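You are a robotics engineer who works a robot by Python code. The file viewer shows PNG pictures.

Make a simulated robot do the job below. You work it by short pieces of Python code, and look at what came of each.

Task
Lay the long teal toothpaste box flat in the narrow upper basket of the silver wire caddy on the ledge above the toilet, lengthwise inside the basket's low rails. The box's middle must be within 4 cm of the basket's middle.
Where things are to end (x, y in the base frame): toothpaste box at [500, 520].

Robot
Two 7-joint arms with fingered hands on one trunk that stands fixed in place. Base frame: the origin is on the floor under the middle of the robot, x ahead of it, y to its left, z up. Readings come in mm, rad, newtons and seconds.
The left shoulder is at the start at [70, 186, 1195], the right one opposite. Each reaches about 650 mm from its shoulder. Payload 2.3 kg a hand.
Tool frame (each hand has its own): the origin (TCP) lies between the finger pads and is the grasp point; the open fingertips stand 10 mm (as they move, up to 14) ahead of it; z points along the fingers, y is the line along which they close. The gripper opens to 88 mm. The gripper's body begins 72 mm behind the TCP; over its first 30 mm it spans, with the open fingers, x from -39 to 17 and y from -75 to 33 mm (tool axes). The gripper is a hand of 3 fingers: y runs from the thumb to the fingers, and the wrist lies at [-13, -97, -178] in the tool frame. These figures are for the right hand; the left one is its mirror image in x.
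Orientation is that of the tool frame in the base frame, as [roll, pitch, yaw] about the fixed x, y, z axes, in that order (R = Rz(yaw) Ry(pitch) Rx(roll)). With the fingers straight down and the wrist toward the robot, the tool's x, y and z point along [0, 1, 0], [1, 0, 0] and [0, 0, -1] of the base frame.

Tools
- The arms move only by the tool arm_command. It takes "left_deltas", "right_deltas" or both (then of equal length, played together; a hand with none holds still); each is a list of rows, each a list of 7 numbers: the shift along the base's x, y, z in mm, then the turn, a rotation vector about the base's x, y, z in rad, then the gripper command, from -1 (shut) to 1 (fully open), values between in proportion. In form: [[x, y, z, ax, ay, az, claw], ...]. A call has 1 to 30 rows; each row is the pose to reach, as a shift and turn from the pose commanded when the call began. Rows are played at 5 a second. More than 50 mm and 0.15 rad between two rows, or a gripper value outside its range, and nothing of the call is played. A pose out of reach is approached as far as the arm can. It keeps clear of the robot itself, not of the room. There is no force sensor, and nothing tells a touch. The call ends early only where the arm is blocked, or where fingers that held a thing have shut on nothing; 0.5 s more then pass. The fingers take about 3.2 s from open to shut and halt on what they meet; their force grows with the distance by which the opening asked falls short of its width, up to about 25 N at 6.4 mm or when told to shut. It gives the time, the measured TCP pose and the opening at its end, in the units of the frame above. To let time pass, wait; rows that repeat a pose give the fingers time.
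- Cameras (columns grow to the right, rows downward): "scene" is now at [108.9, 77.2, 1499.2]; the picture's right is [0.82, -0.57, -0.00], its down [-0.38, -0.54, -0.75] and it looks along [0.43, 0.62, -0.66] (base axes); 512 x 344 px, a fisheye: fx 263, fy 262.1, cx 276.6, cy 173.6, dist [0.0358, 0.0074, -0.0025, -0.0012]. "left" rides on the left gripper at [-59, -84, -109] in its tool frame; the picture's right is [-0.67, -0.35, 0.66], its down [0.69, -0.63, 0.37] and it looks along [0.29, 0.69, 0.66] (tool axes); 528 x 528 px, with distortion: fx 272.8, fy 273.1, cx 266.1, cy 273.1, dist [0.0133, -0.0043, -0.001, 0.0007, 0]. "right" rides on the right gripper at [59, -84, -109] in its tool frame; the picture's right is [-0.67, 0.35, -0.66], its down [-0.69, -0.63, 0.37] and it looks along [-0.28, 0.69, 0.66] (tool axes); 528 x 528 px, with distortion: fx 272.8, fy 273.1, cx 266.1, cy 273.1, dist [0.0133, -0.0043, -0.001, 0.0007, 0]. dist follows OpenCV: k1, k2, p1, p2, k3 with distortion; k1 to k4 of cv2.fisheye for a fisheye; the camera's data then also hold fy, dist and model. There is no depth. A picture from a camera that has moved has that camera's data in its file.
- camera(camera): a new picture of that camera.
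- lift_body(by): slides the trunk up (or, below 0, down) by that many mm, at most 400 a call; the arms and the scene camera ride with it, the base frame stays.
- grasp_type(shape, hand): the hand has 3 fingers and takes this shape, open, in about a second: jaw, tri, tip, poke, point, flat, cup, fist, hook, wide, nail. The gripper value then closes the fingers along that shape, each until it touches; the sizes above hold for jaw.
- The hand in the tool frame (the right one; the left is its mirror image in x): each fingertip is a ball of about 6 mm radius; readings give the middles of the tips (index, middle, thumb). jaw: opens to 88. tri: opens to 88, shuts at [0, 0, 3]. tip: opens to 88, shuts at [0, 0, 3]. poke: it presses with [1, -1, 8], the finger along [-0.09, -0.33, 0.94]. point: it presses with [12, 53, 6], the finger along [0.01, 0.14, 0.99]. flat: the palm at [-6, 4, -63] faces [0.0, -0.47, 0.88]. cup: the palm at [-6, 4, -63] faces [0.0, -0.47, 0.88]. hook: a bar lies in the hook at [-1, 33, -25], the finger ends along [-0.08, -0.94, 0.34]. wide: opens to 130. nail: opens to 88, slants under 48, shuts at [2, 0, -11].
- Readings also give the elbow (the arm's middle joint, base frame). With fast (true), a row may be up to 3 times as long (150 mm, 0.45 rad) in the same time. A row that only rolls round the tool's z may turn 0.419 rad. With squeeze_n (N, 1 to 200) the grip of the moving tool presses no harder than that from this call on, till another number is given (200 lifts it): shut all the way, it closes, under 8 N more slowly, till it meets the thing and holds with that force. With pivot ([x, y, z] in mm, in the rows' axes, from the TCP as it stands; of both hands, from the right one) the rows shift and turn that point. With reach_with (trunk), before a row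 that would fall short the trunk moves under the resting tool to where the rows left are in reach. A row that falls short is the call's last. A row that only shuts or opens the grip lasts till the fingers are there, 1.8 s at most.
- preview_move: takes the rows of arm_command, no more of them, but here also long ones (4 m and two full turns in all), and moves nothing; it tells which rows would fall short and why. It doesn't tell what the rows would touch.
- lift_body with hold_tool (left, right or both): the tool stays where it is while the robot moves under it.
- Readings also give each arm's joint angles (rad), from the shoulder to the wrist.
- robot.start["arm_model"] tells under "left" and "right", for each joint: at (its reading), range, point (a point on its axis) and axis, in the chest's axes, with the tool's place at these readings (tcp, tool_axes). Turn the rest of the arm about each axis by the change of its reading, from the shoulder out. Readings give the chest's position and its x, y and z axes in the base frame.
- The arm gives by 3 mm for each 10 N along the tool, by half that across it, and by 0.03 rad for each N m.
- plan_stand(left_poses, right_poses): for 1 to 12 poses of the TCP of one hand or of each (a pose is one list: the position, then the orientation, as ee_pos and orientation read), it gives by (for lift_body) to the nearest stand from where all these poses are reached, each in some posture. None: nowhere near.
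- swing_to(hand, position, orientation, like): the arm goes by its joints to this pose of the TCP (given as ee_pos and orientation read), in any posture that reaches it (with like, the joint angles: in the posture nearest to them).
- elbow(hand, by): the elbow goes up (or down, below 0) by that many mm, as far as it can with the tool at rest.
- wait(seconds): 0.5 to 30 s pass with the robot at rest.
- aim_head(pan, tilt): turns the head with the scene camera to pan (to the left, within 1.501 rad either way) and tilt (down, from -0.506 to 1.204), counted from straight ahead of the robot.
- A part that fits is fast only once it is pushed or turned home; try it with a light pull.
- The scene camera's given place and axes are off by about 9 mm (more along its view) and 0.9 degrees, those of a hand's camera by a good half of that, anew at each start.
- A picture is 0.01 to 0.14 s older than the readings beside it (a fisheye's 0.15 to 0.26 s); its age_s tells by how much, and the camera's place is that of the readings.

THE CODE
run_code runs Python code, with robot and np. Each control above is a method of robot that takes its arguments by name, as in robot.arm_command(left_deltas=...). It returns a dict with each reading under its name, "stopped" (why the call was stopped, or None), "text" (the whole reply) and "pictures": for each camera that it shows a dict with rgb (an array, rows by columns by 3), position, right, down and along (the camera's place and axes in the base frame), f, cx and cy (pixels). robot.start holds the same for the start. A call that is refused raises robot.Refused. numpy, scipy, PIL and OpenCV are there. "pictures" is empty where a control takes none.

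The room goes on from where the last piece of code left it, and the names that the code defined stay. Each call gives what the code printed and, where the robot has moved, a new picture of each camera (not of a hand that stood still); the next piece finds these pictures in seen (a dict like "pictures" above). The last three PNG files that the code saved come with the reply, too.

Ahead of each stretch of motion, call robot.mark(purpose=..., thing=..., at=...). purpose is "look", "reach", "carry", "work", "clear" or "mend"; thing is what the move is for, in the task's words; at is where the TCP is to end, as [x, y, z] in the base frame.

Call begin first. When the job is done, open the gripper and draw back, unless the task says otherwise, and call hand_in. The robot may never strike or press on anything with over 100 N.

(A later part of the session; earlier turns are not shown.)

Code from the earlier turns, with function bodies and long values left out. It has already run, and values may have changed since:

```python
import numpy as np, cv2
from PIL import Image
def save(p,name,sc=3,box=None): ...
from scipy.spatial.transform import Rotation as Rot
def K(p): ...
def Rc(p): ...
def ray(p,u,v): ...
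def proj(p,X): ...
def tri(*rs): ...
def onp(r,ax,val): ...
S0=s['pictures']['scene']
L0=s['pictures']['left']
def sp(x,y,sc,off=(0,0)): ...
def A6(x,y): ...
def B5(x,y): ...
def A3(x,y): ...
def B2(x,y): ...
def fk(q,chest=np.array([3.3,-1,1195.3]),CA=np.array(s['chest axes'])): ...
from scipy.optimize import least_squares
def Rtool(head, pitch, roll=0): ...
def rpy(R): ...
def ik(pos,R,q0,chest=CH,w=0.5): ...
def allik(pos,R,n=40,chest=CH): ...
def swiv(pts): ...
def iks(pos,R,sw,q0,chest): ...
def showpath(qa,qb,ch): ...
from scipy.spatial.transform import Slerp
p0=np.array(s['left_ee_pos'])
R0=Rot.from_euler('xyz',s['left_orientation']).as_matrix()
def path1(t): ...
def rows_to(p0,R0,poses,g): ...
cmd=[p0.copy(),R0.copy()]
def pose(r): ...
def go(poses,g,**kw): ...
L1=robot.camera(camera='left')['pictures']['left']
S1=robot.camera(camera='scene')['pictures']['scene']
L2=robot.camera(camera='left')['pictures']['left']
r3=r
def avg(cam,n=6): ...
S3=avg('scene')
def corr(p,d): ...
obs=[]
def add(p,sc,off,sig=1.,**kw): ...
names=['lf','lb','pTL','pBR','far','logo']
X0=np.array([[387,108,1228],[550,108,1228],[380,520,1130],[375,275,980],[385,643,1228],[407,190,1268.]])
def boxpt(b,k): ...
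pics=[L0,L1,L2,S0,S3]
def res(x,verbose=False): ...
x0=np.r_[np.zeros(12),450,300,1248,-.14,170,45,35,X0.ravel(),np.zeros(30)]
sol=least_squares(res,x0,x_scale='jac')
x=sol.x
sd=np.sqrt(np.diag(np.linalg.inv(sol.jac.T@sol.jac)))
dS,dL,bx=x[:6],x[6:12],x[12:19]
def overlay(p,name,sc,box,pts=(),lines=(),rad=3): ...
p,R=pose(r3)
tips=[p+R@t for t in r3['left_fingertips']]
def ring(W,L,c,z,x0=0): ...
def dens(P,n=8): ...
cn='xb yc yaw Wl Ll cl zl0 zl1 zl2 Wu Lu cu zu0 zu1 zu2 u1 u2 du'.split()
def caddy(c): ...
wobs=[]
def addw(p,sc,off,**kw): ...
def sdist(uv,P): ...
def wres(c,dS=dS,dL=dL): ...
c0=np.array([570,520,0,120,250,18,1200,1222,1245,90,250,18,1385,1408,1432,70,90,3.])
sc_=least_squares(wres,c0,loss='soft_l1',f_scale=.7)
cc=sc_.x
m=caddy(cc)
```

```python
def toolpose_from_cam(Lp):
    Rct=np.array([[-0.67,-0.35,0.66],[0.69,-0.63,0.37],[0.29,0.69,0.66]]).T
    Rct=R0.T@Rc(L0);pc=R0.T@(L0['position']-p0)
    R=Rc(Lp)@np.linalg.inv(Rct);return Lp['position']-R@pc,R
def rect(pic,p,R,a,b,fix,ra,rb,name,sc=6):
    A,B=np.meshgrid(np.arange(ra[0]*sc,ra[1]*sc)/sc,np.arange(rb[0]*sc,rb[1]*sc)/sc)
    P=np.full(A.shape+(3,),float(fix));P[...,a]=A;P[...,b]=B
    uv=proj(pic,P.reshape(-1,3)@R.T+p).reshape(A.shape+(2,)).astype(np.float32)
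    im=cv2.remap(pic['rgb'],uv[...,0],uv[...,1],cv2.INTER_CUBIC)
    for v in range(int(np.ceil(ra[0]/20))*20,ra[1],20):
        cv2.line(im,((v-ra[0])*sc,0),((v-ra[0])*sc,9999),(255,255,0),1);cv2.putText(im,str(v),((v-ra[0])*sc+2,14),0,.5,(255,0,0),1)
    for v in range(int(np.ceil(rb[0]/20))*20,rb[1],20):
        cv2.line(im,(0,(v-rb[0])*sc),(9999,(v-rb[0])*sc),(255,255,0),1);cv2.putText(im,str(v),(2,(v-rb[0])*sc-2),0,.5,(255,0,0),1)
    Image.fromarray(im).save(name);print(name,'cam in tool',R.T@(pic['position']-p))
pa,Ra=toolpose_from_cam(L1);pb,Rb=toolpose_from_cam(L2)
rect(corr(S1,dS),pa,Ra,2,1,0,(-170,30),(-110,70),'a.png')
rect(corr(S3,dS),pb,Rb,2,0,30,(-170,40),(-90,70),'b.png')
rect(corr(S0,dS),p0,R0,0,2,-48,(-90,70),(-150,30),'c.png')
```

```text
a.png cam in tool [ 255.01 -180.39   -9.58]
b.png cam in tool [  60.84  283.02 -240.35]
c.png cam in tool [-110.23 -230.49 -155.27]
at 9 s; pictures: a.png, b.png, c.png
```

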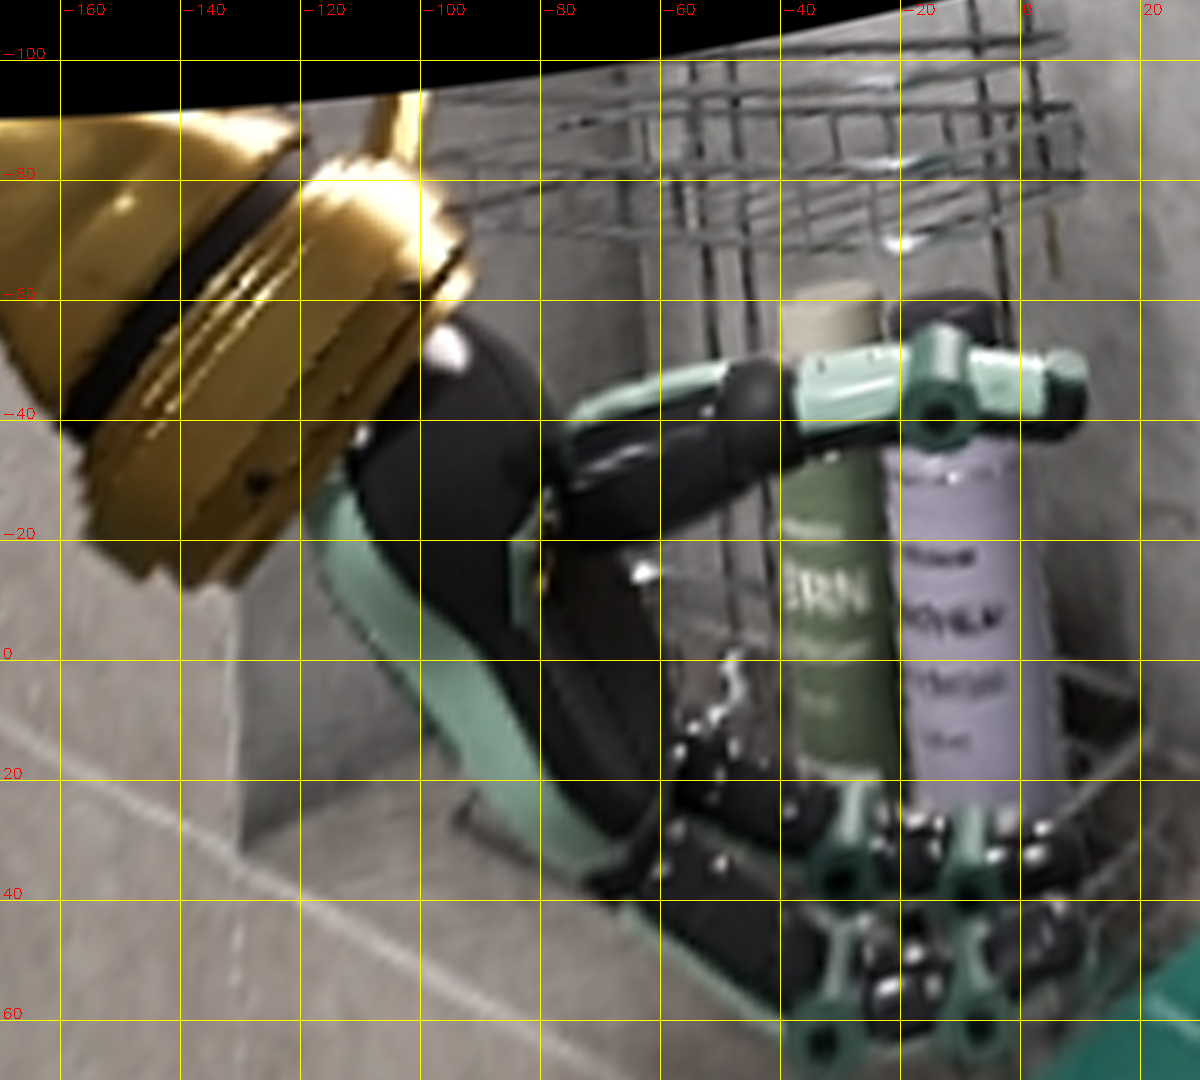

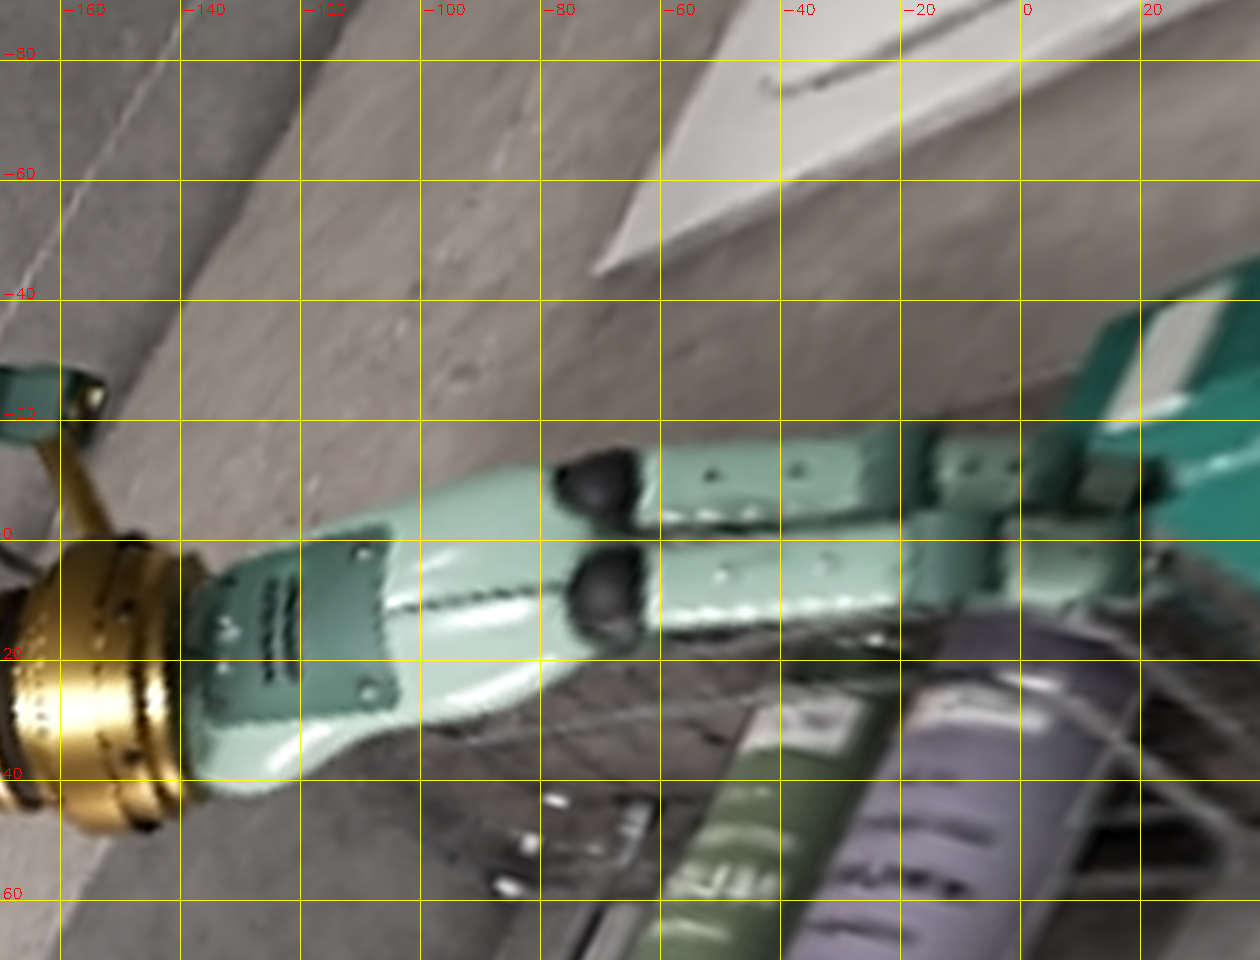

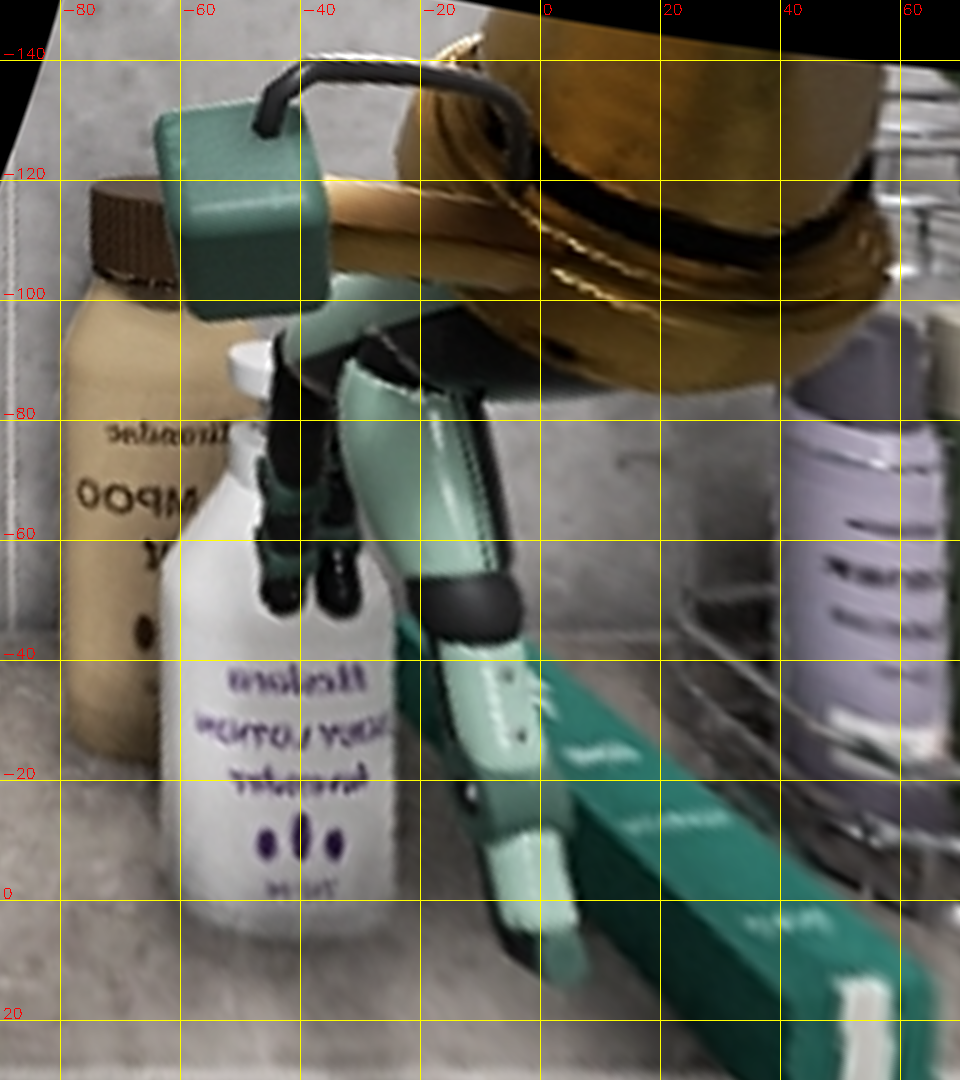

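```python
def hand(w):
    k=(w-68)/2
    th=[([-8,-27,-76],11),([-7,-39-.42*k,-44],8.5),([-3,-44-.8*k,-14],8),([-.9,-41.2-k,1.5],6.5)]
    ix=[([-8,20,-60],8),([-7,37+.5*k,-30],7.5),([-6,39+.85*k,-8],7),([-5.6,40+k,3],6)]
    mi=[([10,24,-64],8),([9,48.5+.5*k,-31.5],7.5),([9,46.8+.85*k,-7],7),([8.6,41+k,3.4],6)]
    out={}
    for n,c in dict(thumb=th,index=ix,middle=mi,palm=[([2,12,-75],18),([12,-35,-100],24)],ring=[([13,-52,-120],36),([13,-97,-178],30)],cam=[([-62,-90,-115],19),([-40,-78,-113],7),([-10,-65,-113],7)]).items():
        out[n]=np.vstack([np.linspace([*a[0],a[1]],[*b[0],b[1]],8) for a,b in zip(c,c[1:])])
    return out
def segd(P,L):
    a=L[:-1];d=L[1:]-a;t=np.clip(((P[:,None]-a)*d).sum(-1)/(d*d).sum(-1),0,1)
    return np.linalg.norm(P[:,None]-(a+t[...,None]*d),axis=-1).min(1)
def clear(p,R,w,m):
    return {n:round(float(min((segd(S[:,:3]@R.T+p,m[k])-S[:,3]-2).min() for k in ('u1','u2','p2','p3','l2'))),1) for n,S in hand(w).items()}
SH=np.array([75.3,186.3,1282])
def reach(p,R): return round(float(np.linalg.norm(p+R@[13,-97,-178]-SH)))
for pit in (48,52,56,60):
    for roll in (0,-5,-10):
        R=Rtool(91,pit,roll);z=1438-5-(R@[8.6,29.5,3.4])[2]
        best=max(((min(clear(np.array([X,484,z]),R,50,m).values()),X) for X in np.arange(495,511,1.)))
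        p=np.array([best[1],484,z]);print(pit,roll,p,clear(p,R,50,m),reach(p,R))
Rg=Rtool(-7.8,55,-6);pg=np.array([448,325,1220.])
dz=np.array([0,0,-87.])
tr=[(pg+[-40,5,45],Rg),(pg,Rg),(np.array([400,320,1400.])+dz,Rtool(-7.8,55,-6)),(np.array([385,350,1470.])+dz,Rtool(40,55,-12)),(np.array([430,410,1495.])+dz,Rtool(75,55,-18)),(np.array([495,465,1485.])+dz,Rtool(91,55,-18)),(np.array([501,472,1455.])+dz,Rtool(91,55,-11)),(np.array([502,484,1426.])+dz,Rtool(91,55,-6))]
print([reach(p-dz,R) for p,R in tr])
print(robot.preview_move(left_deltas=rows_to(*cmd,tr,.5))['text'])
```

```text
48 0 [ 500.    484.   1428.88] {'thumb': 3.0, 'index': 11.7, 'middle': 2.4, 'palm': 32.8, 'ring': 33.8, 'cam': 41.5} 463
48 -5 [ 502.    484.   1426.33] {'thumb': 3.4, 'index': 11.1, 'middle': 2.6, 'palm': 26.4, 'ring': 26.9, 'cam': 36.5} 450
48 -10 [ 503.    484.   1423.82] {'thumb': 3.2, 'index': 10.7, 'middle': 3.9, 'palm': 19.5, 'ring': 20.3, 'cam': 32.5} 436
52 0 [ 499.    484.   1428.32] {'thumb': 2.2, 'index': 13.2, 'middle': 2.9, 'palm': 27.5, 'ring': 28.0, 'cam': 38.3} 454
52 -5 [ 501.    484.   1425.76] {'thumb': 3.0, 'index': 12.4, 'middle': 3.3, 'palm': 21.2, 'ring': 21.3, 'cam': 33.7} 441
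52 -10 [ 503.    484.   1423.26] {'thumb': 4.1, 'index': 10.7, 'middle': 3.7, 'palm': 14.3, 'ring': 14.6, 'cam': 29.5} 429
56 0 [ 499.    484.   1427.77] {'thumb': 2.4, 'index': 13.9, 'middle': 2.3, 'palm': 21.1, 'ring': 22.0, 'cam': 35.0} 445
56 -5 [ 500.    484.   1425.22] {'thumb': 2.9, 'index': 13.5, 'middle': 3.7, 'palm': 15.1, 'ring': 16.0, 'cam': 31.3} 432
56 -10 [ 502.    484.   1422.73] {'thumb': 3.8, 'index': 11.6, 'middle': 4.2, 'palm': 8.7, 'ring': 9.8, 'cam': 27.5} 421
60 0 [ 498.    484.   1427.25] {'thumb': 2.0, 'index': 15.2, 'middle': 2.5, 'palm': 14.4, 'ring': 16.4, 'cam': 32.4} 436
60 -5 [ 500.   484.  1424.7] {'thumb': 2.5, 'index': 13.3, 'middle': 3.1, 'palm': 8.8, 'ring': 10.6, 'cam': 28.6} 425
60 -10 [ 503.    484.   1422.22] {'thumb': 4.9, 'index': 10.5, 'middle': 2.7, 'palm': 2.6, 'ring': 4.6, 'cam': 25.3} 415
[383, 386, 396, 348, 371, 430, 434, 434]
every row is in reach
left fingertips at the last pose, as now bent (base frame): [[540.0, 484.0, 1338.0], [540.0, 492.0, 1349.0], [459.0, 484.0, 1333.0]]
at 9 s; pictures: scene
```

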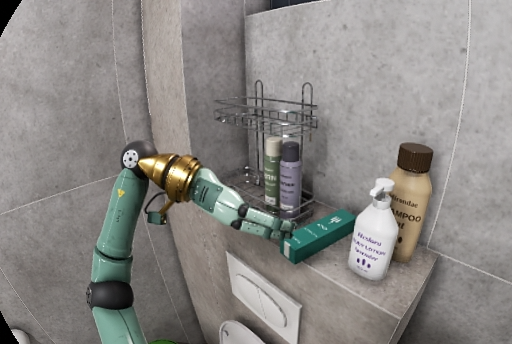

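```python
from scipy.interpolate import CubicSpline
from scipy.spatial.transform import RotationSpline
def lin(a,b,n,ease=True):
    sl=Slerp([0,1],Rot.from_matrix([a[1],b[1]]));ts=np.linspace(0,1,n+1)[1:]
    if ease: ts=np.sin(ts*np.pi/2)
    return [(a[0]+(b[0]-a[0])*t,sl(min(t,1)).as_matrix()) for t in ts]
cmd[0],cmd[1]=pose(r3)
axb=np.array([np.cos(bx[3]),np.sin(bx[3]),0])
pg=bx[:3]-28*axb;pg[2]=1218.5;Rg=Rtool(np.degrees(bx[3]),55,-6);print(pg)
P0=cmd[0].copy();C=pg-35*axb+[0,0,55]
sl=Slerp([0,1],Rot.from_matrix([cmd[1],Rg]))
ts=(1-np.cos(np.linspace(0,np.pi,11)[1:]))/2
poses=[((1-t)**2*P0+2*t*(1-t)*C+t*t*pg,sl(t).as_matrix()) for t in ts]
print(clear(pg,Rg,68,m))
robot.mark(purpose='reach',thing='toothpaste box',at=pg.tolist())
r=go(poses,.55);r4=r
L4=avg('left',3);S4=avg('scene',3)
def boxlines(f): return [dens(np.array([f(k) for k in ks.split()])) for ks in ('NLT NRT FRT FLT NLT NLB NRB NRT','NLB FLB FLT','NRB FRB FRT')]
p,R=pose(r);tips=[p+R@t for t in r['left_fingertips']]
overlay(corr(L4,dL),'a.png',3,(130,150,528,528),tips,boxlines(lambda k:boxpt(bx,k)))
overlay(corr(S4,dS),'b.png',8,(230,160,390,280),tips,boxlines(lambda k:boxpt(bx,k)))
print(np.array([Rot.from_euler('z',-bx[3]).apply(t-bx[:3]) for t in tips]))
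```

```text
[ 447.92  325.03 1218.5 ]
{'thumb': 29.7, 'index': 96.6, 'middle': 96.8, 'palm': 63.0, 'ring': 63.6, 'cam': 88.4}
stopped None t 11.6 pos [ 448.9  324.1 1217.8] err [ 0.98 -0.93 -0.7 ] rot err [ 3.  6. -1.] w 67.9 q [2.211, 1.339, 1.34, 1.243, 2.534, 1.295, 1.103] chest [4.3, 1.6, 1196.4]
[[-27.78 -41.11   1.65]
 [-19.15 -41.15  13.  ]
 [-26.52  40.06  -1.84]]
at 12 s; pictures: scene, left, a.png, b.png
```

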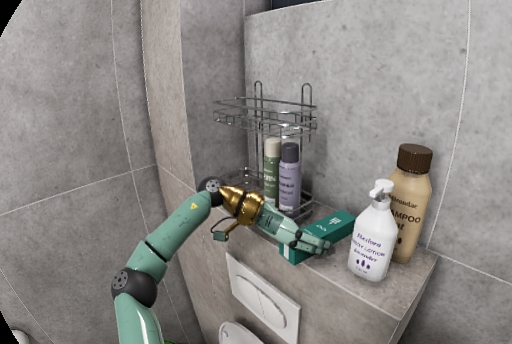

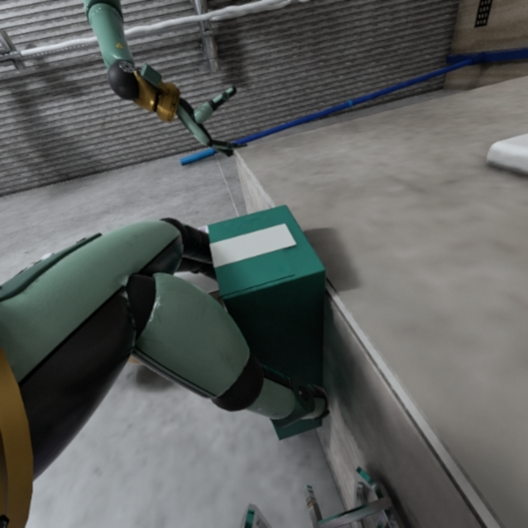

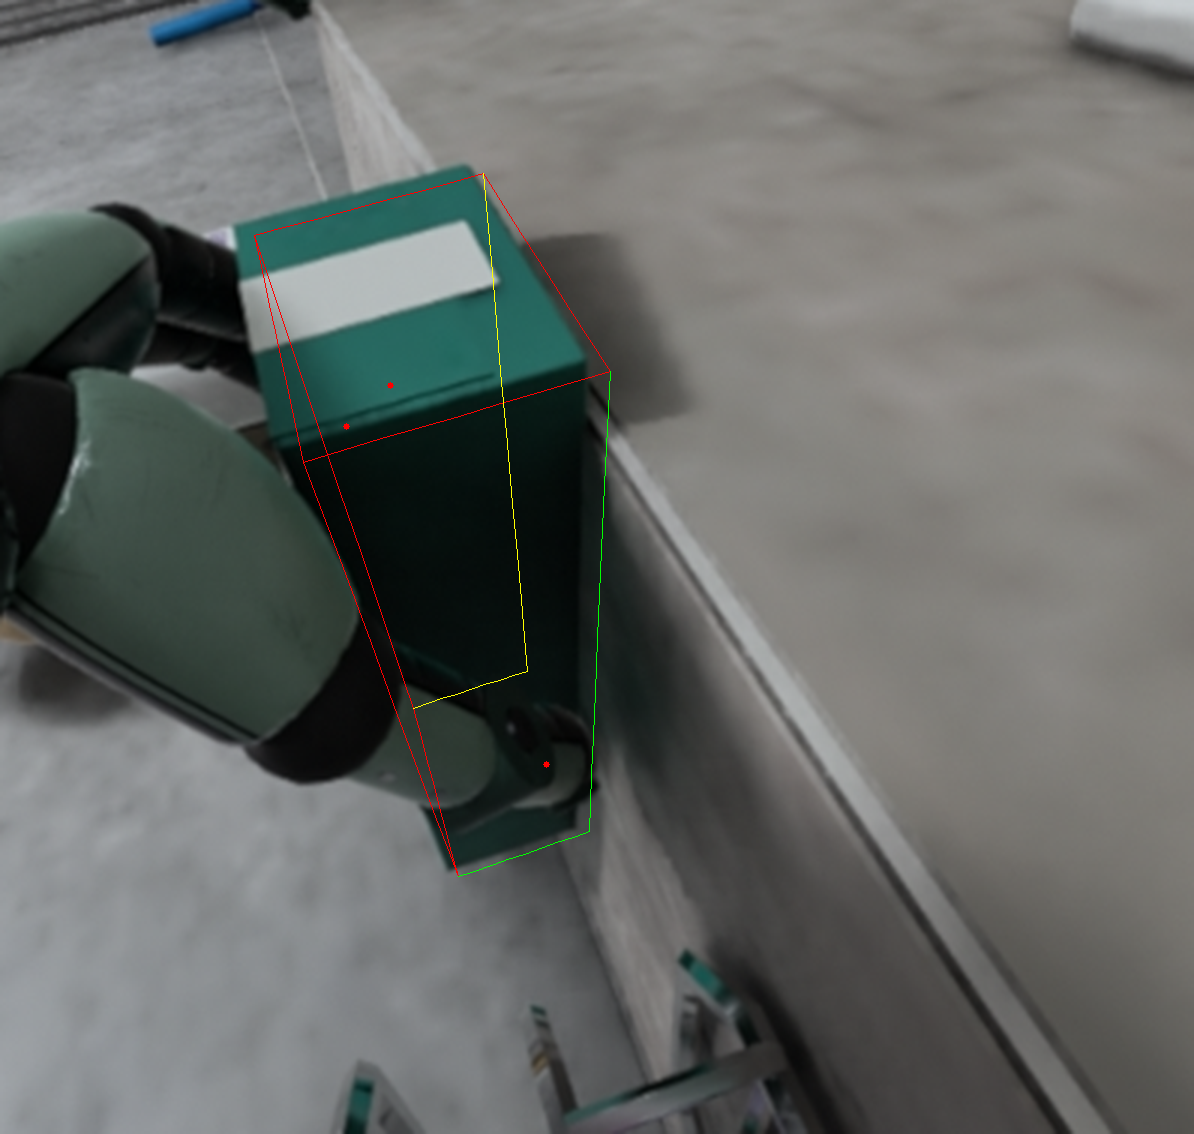

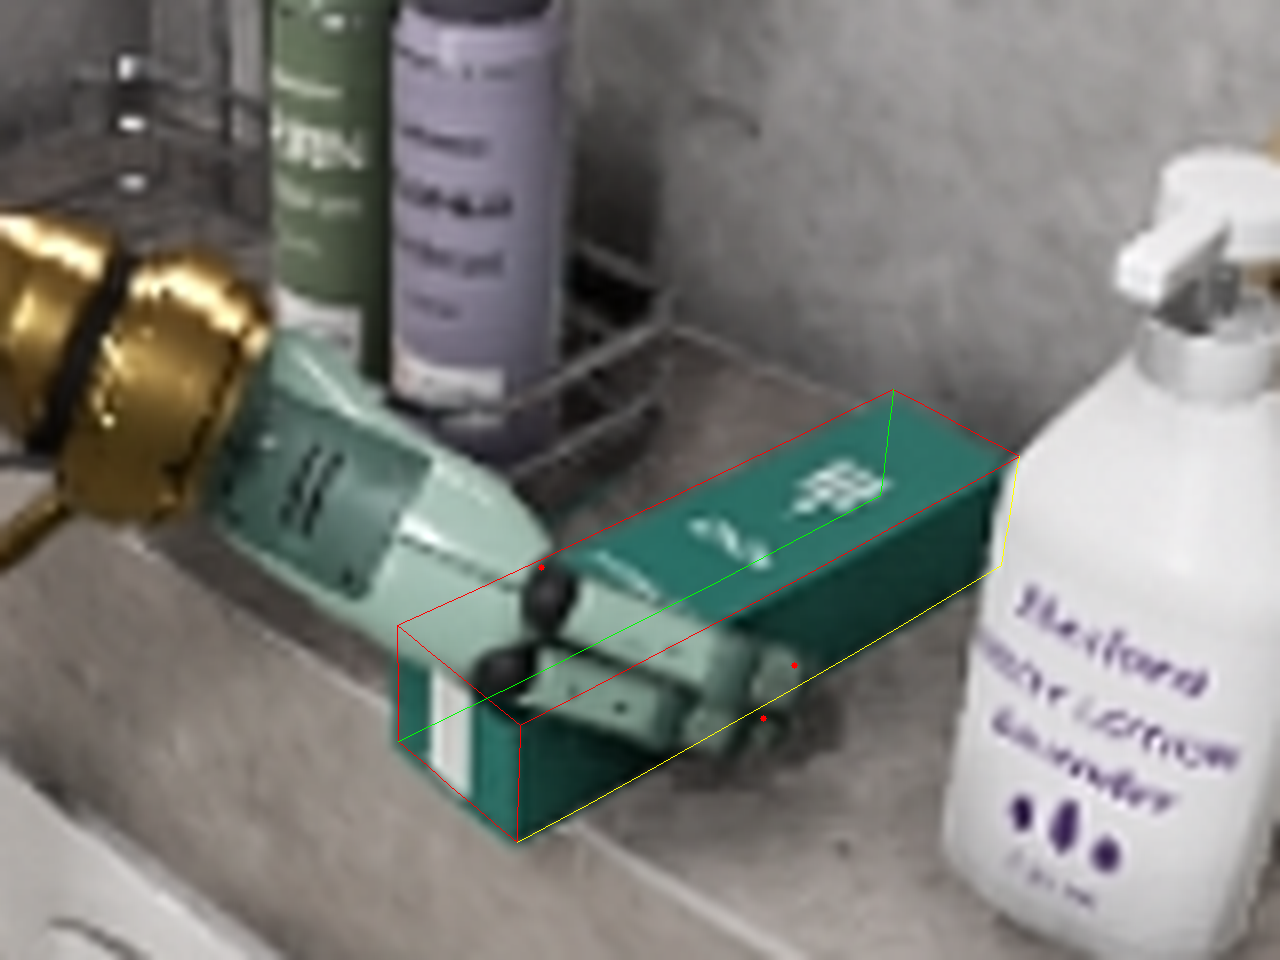

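```python
add(L4,3,(130,150),NRT=(233,226),NRB=(469,164),NLB=(586,360),NLT=(276,449),FLT=(448,871),FLB=(577,826),lf=(316,4))
pics=[L0,L1,L2,S0,S3,L4]
sol=least_squares(res,np.r_[x,np.zeros(6)],x_scale='jac');x=sol.x;res(x,True)
sd=np.sqrt(np.diag(np.linalg.inv(sol.jac.T@sol.jac)))
dS,dL,bx=x[:6],x[6:12],x[12:19]
print('cost',sol.cost,'dS',dS[:3],np.degrees(dS[3:]),'dL',dL[:3],np.degrees(dL[3:]));print('box',bx,np.degrees(bx[3]),sd[12:19]);print(dict(zip(names,x[19:37].reshape(-1,3).round(1).tolist())))
print(np.array([Rot.from_euler('z',-bx[3]).apply(t-bx[:3]) for t in tips]))
p,R=pose(r3)
overlay(corr(L2,dL),'a.png',5,(180,230,360,440),[p+R@t for t in r3['left_fingertips']])
```

```text
2 NRT [-0.94  0.44]
4 FRT [1.34 0.38]
0 NLB [-0.92  0.16]
1 logo [0.82 0.19]
5 NRB [-0.8   0.12]
cost 25.952275439183207 dS [-0.81  0.92  0.27] [-0.7  -0.69  0.5 ] dL [-1.41 -2.03  2.02] [ 0.12  0.24 -0.45]
box [ 473.48  320.68 1216.04   -0.14  167.73   44.05   35.12] -7.911890313314091 [1.27 1.14 1.21 0.   1.06 0.31 0.27]
{'lf': [404.1, 109.1, 1197.3], 'lb': [594.5, 108.9, 1197.5], 'pTL': [394.5, 560.5, 1072.3], 'pBR': [391.9, 295.3, 913.3], 'far': [402.5, 699.0, 1197.4], 'logo': [442.5, 206.7, 1230.6]}
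[[-25.64 -40.33  -0.36]
 [-17.02 -40.35  11.  ]
 [-24.5   40.85  -3.84]]
at 12 s; pictures: a.png
```

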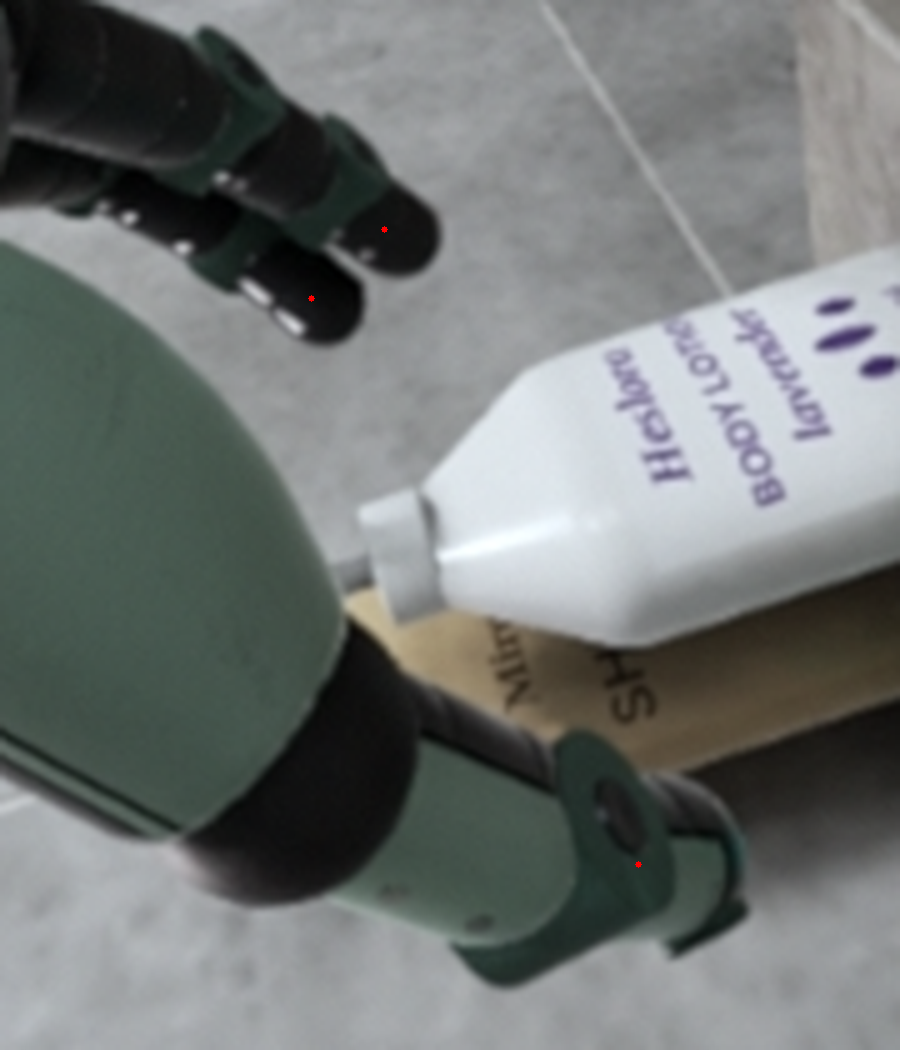

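```python
pg2=cmd[0]-2*axb+[0,0,2.]
r=go([(pg2,Rg)]*2,[.4,-1],squeeze_n=15);r5=r
print(r['left_fingertips'])
L5=avg('left',3);S5=avg('scene',3)
p,R=pose(r);tips=[p+R@t for t in r['left_fingertips']]
overlay(corr(L5,dL),'a.png',3,(130,150,528,528),tips,boxlines(lambda k:boxpt(bx,k)))
overlay(corr(S5,dS),'b.png',8,(230,160,390,280),tips,boxlines(lambda k:boxpt(bx,k)))
print(np.array([Rot.from_euler('z',-bx[3]).apply(t-bx[:3]) for t in tips]))
```

```text
stopped None t 13.8 pos [ 446.4  326.  1220.3] err [ 0.47  0.7  -0.2 ] rot err [ 3.  6. -1.] w 39.6 q [2.222, 1.346, 1.344, 1.25, 2.527, 1.3, 1.114] chest [4.5, 3.7, 1196.8]
[[-5.4, 23.9, 4.0], [9.3, 26.1, 3.6], [0.1, -26.2, 2.6]]
[[-27.39 -22.92   0.03]
 [-19.21 -23.84  12.41]
 [-25.42  27.46   0.15]]
at 14 s; pictures: scene, left, a.png, b.png
```

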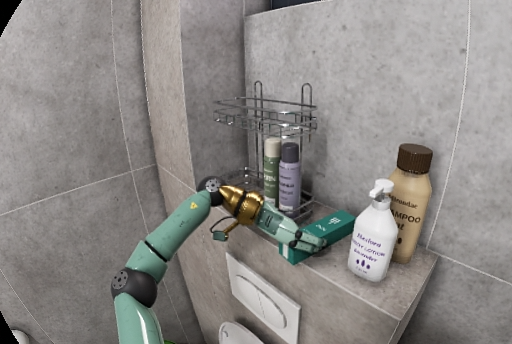

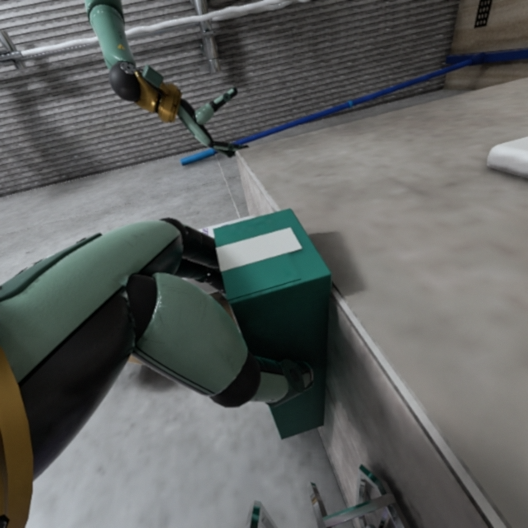

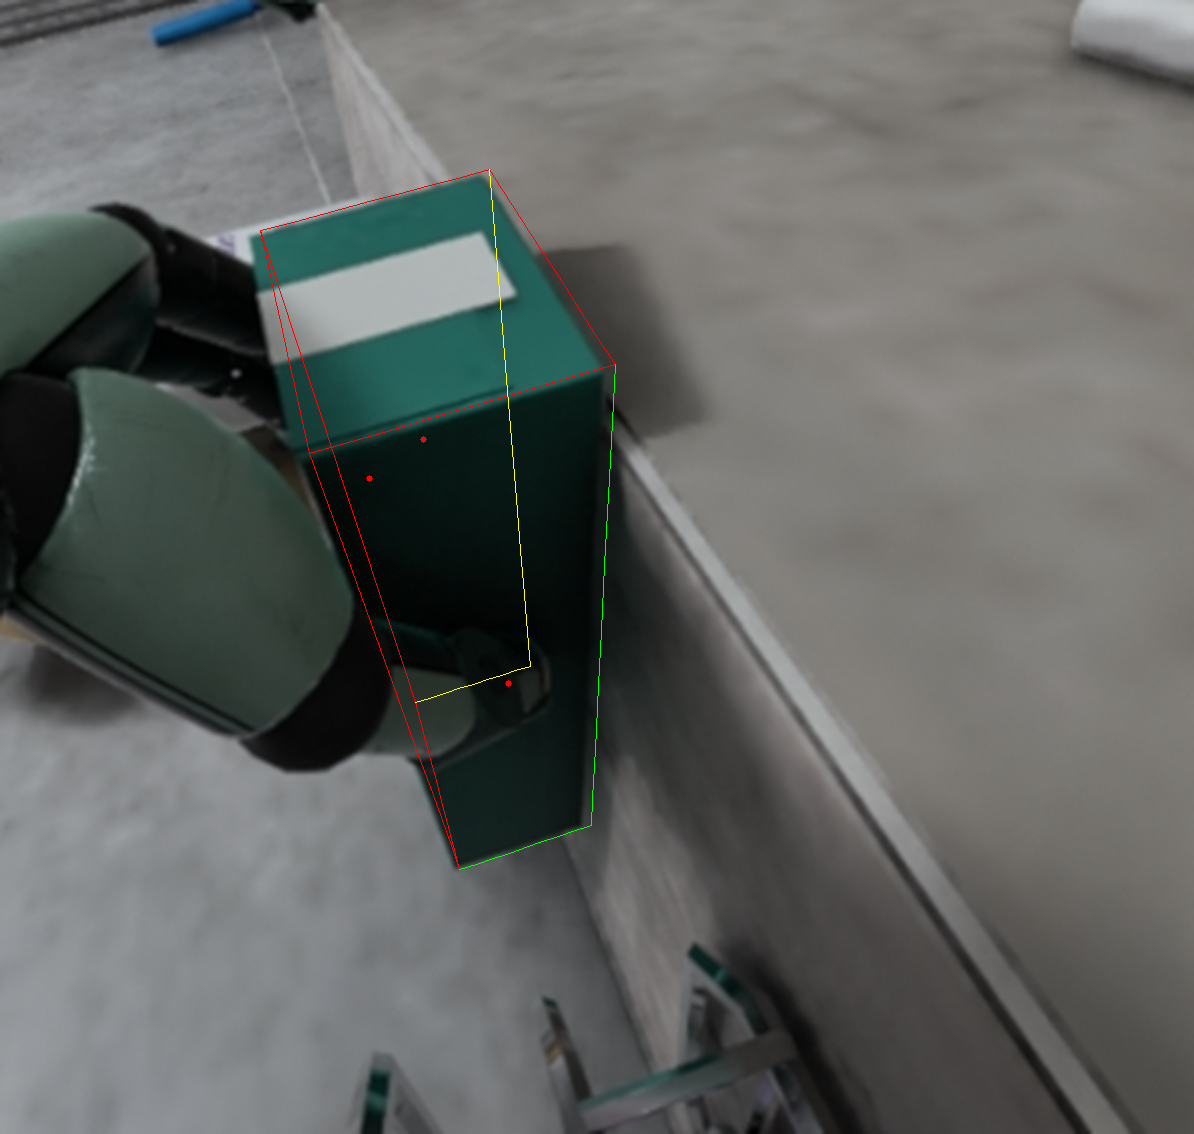

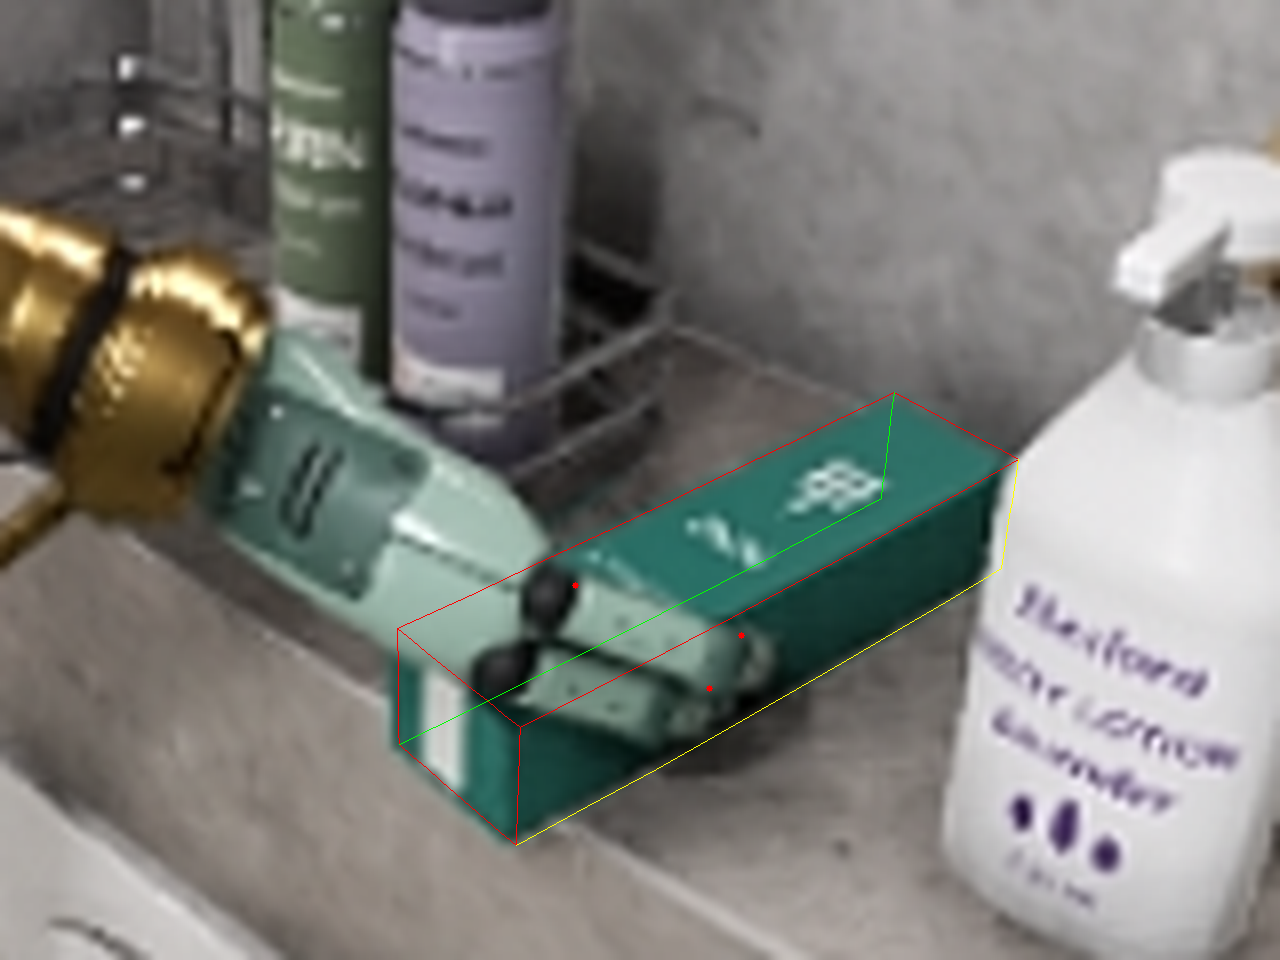

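```python
robot.mark(purpose='carry',thing='toothpaste box',at=(pose(r5)[0]+[0,0,87]).tolist())
r=robot.lift_body(by=87);print(r['text']);r6=r
L6=avg('left',3);S6=avg('scene',6)
save(L6,'a.png',3,(130,150,528,528));print(proj(corr(S6,dS),m['u2']).min(0),proj(corr(S6,dS),m['u0']).max(0))
save(S6,'b.png',11,(205,105,335,195))
```

```text
time: 15.4
left_ee_pos: [446.0, 325.3, 1305.7]
left_orientation: [2.966, -0.947, 0.007]
left_gripper_width: 38.2
left_shape: jaw
left_fingertips: [[-5.4, 23.9, 4.0], [9.3, 26.1, 3.6], [0.1, -26.2, 2.6]]
left_joint angles: [2.215, 1.346, 1.353, 1.251, 2.524, 1.304, 1.117]
left_elbow: [133.1, 403.7, 1321.6]
right_ee_pos: [418.2, -185.7, 1237.1]
right_orientation: [-3.137, 0.001, 1.572]
right_gripper_width: 87.6
right_shape: jaw
right_fingertips: [[4.9, 48.7, 2.6], [-8.8, 50.0, 2.6], [-0.3, -49.3, 0.4]]
right_joint angles: [2.623, 0.857, 0.857, 1.977, 1.672, 1.107, -2.138]
right_elbow: [161.7, -346.4, 1417.1]
trunk travel left (down, up): [-840.0, 0.0]
chest position: [5.3, 1.5, 1284.2]
chest axes: [[1.0, 0.0, -0.0039], [0.0, 1.0, -0.0016], [0.0039, 0.0016, 1.0]]
head pan, tilt: [0.799, 0.398]
[215.19 128.02] [315.84 179.49]
at 15 s; pictures: scene, right, left, a.png, b.png
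```

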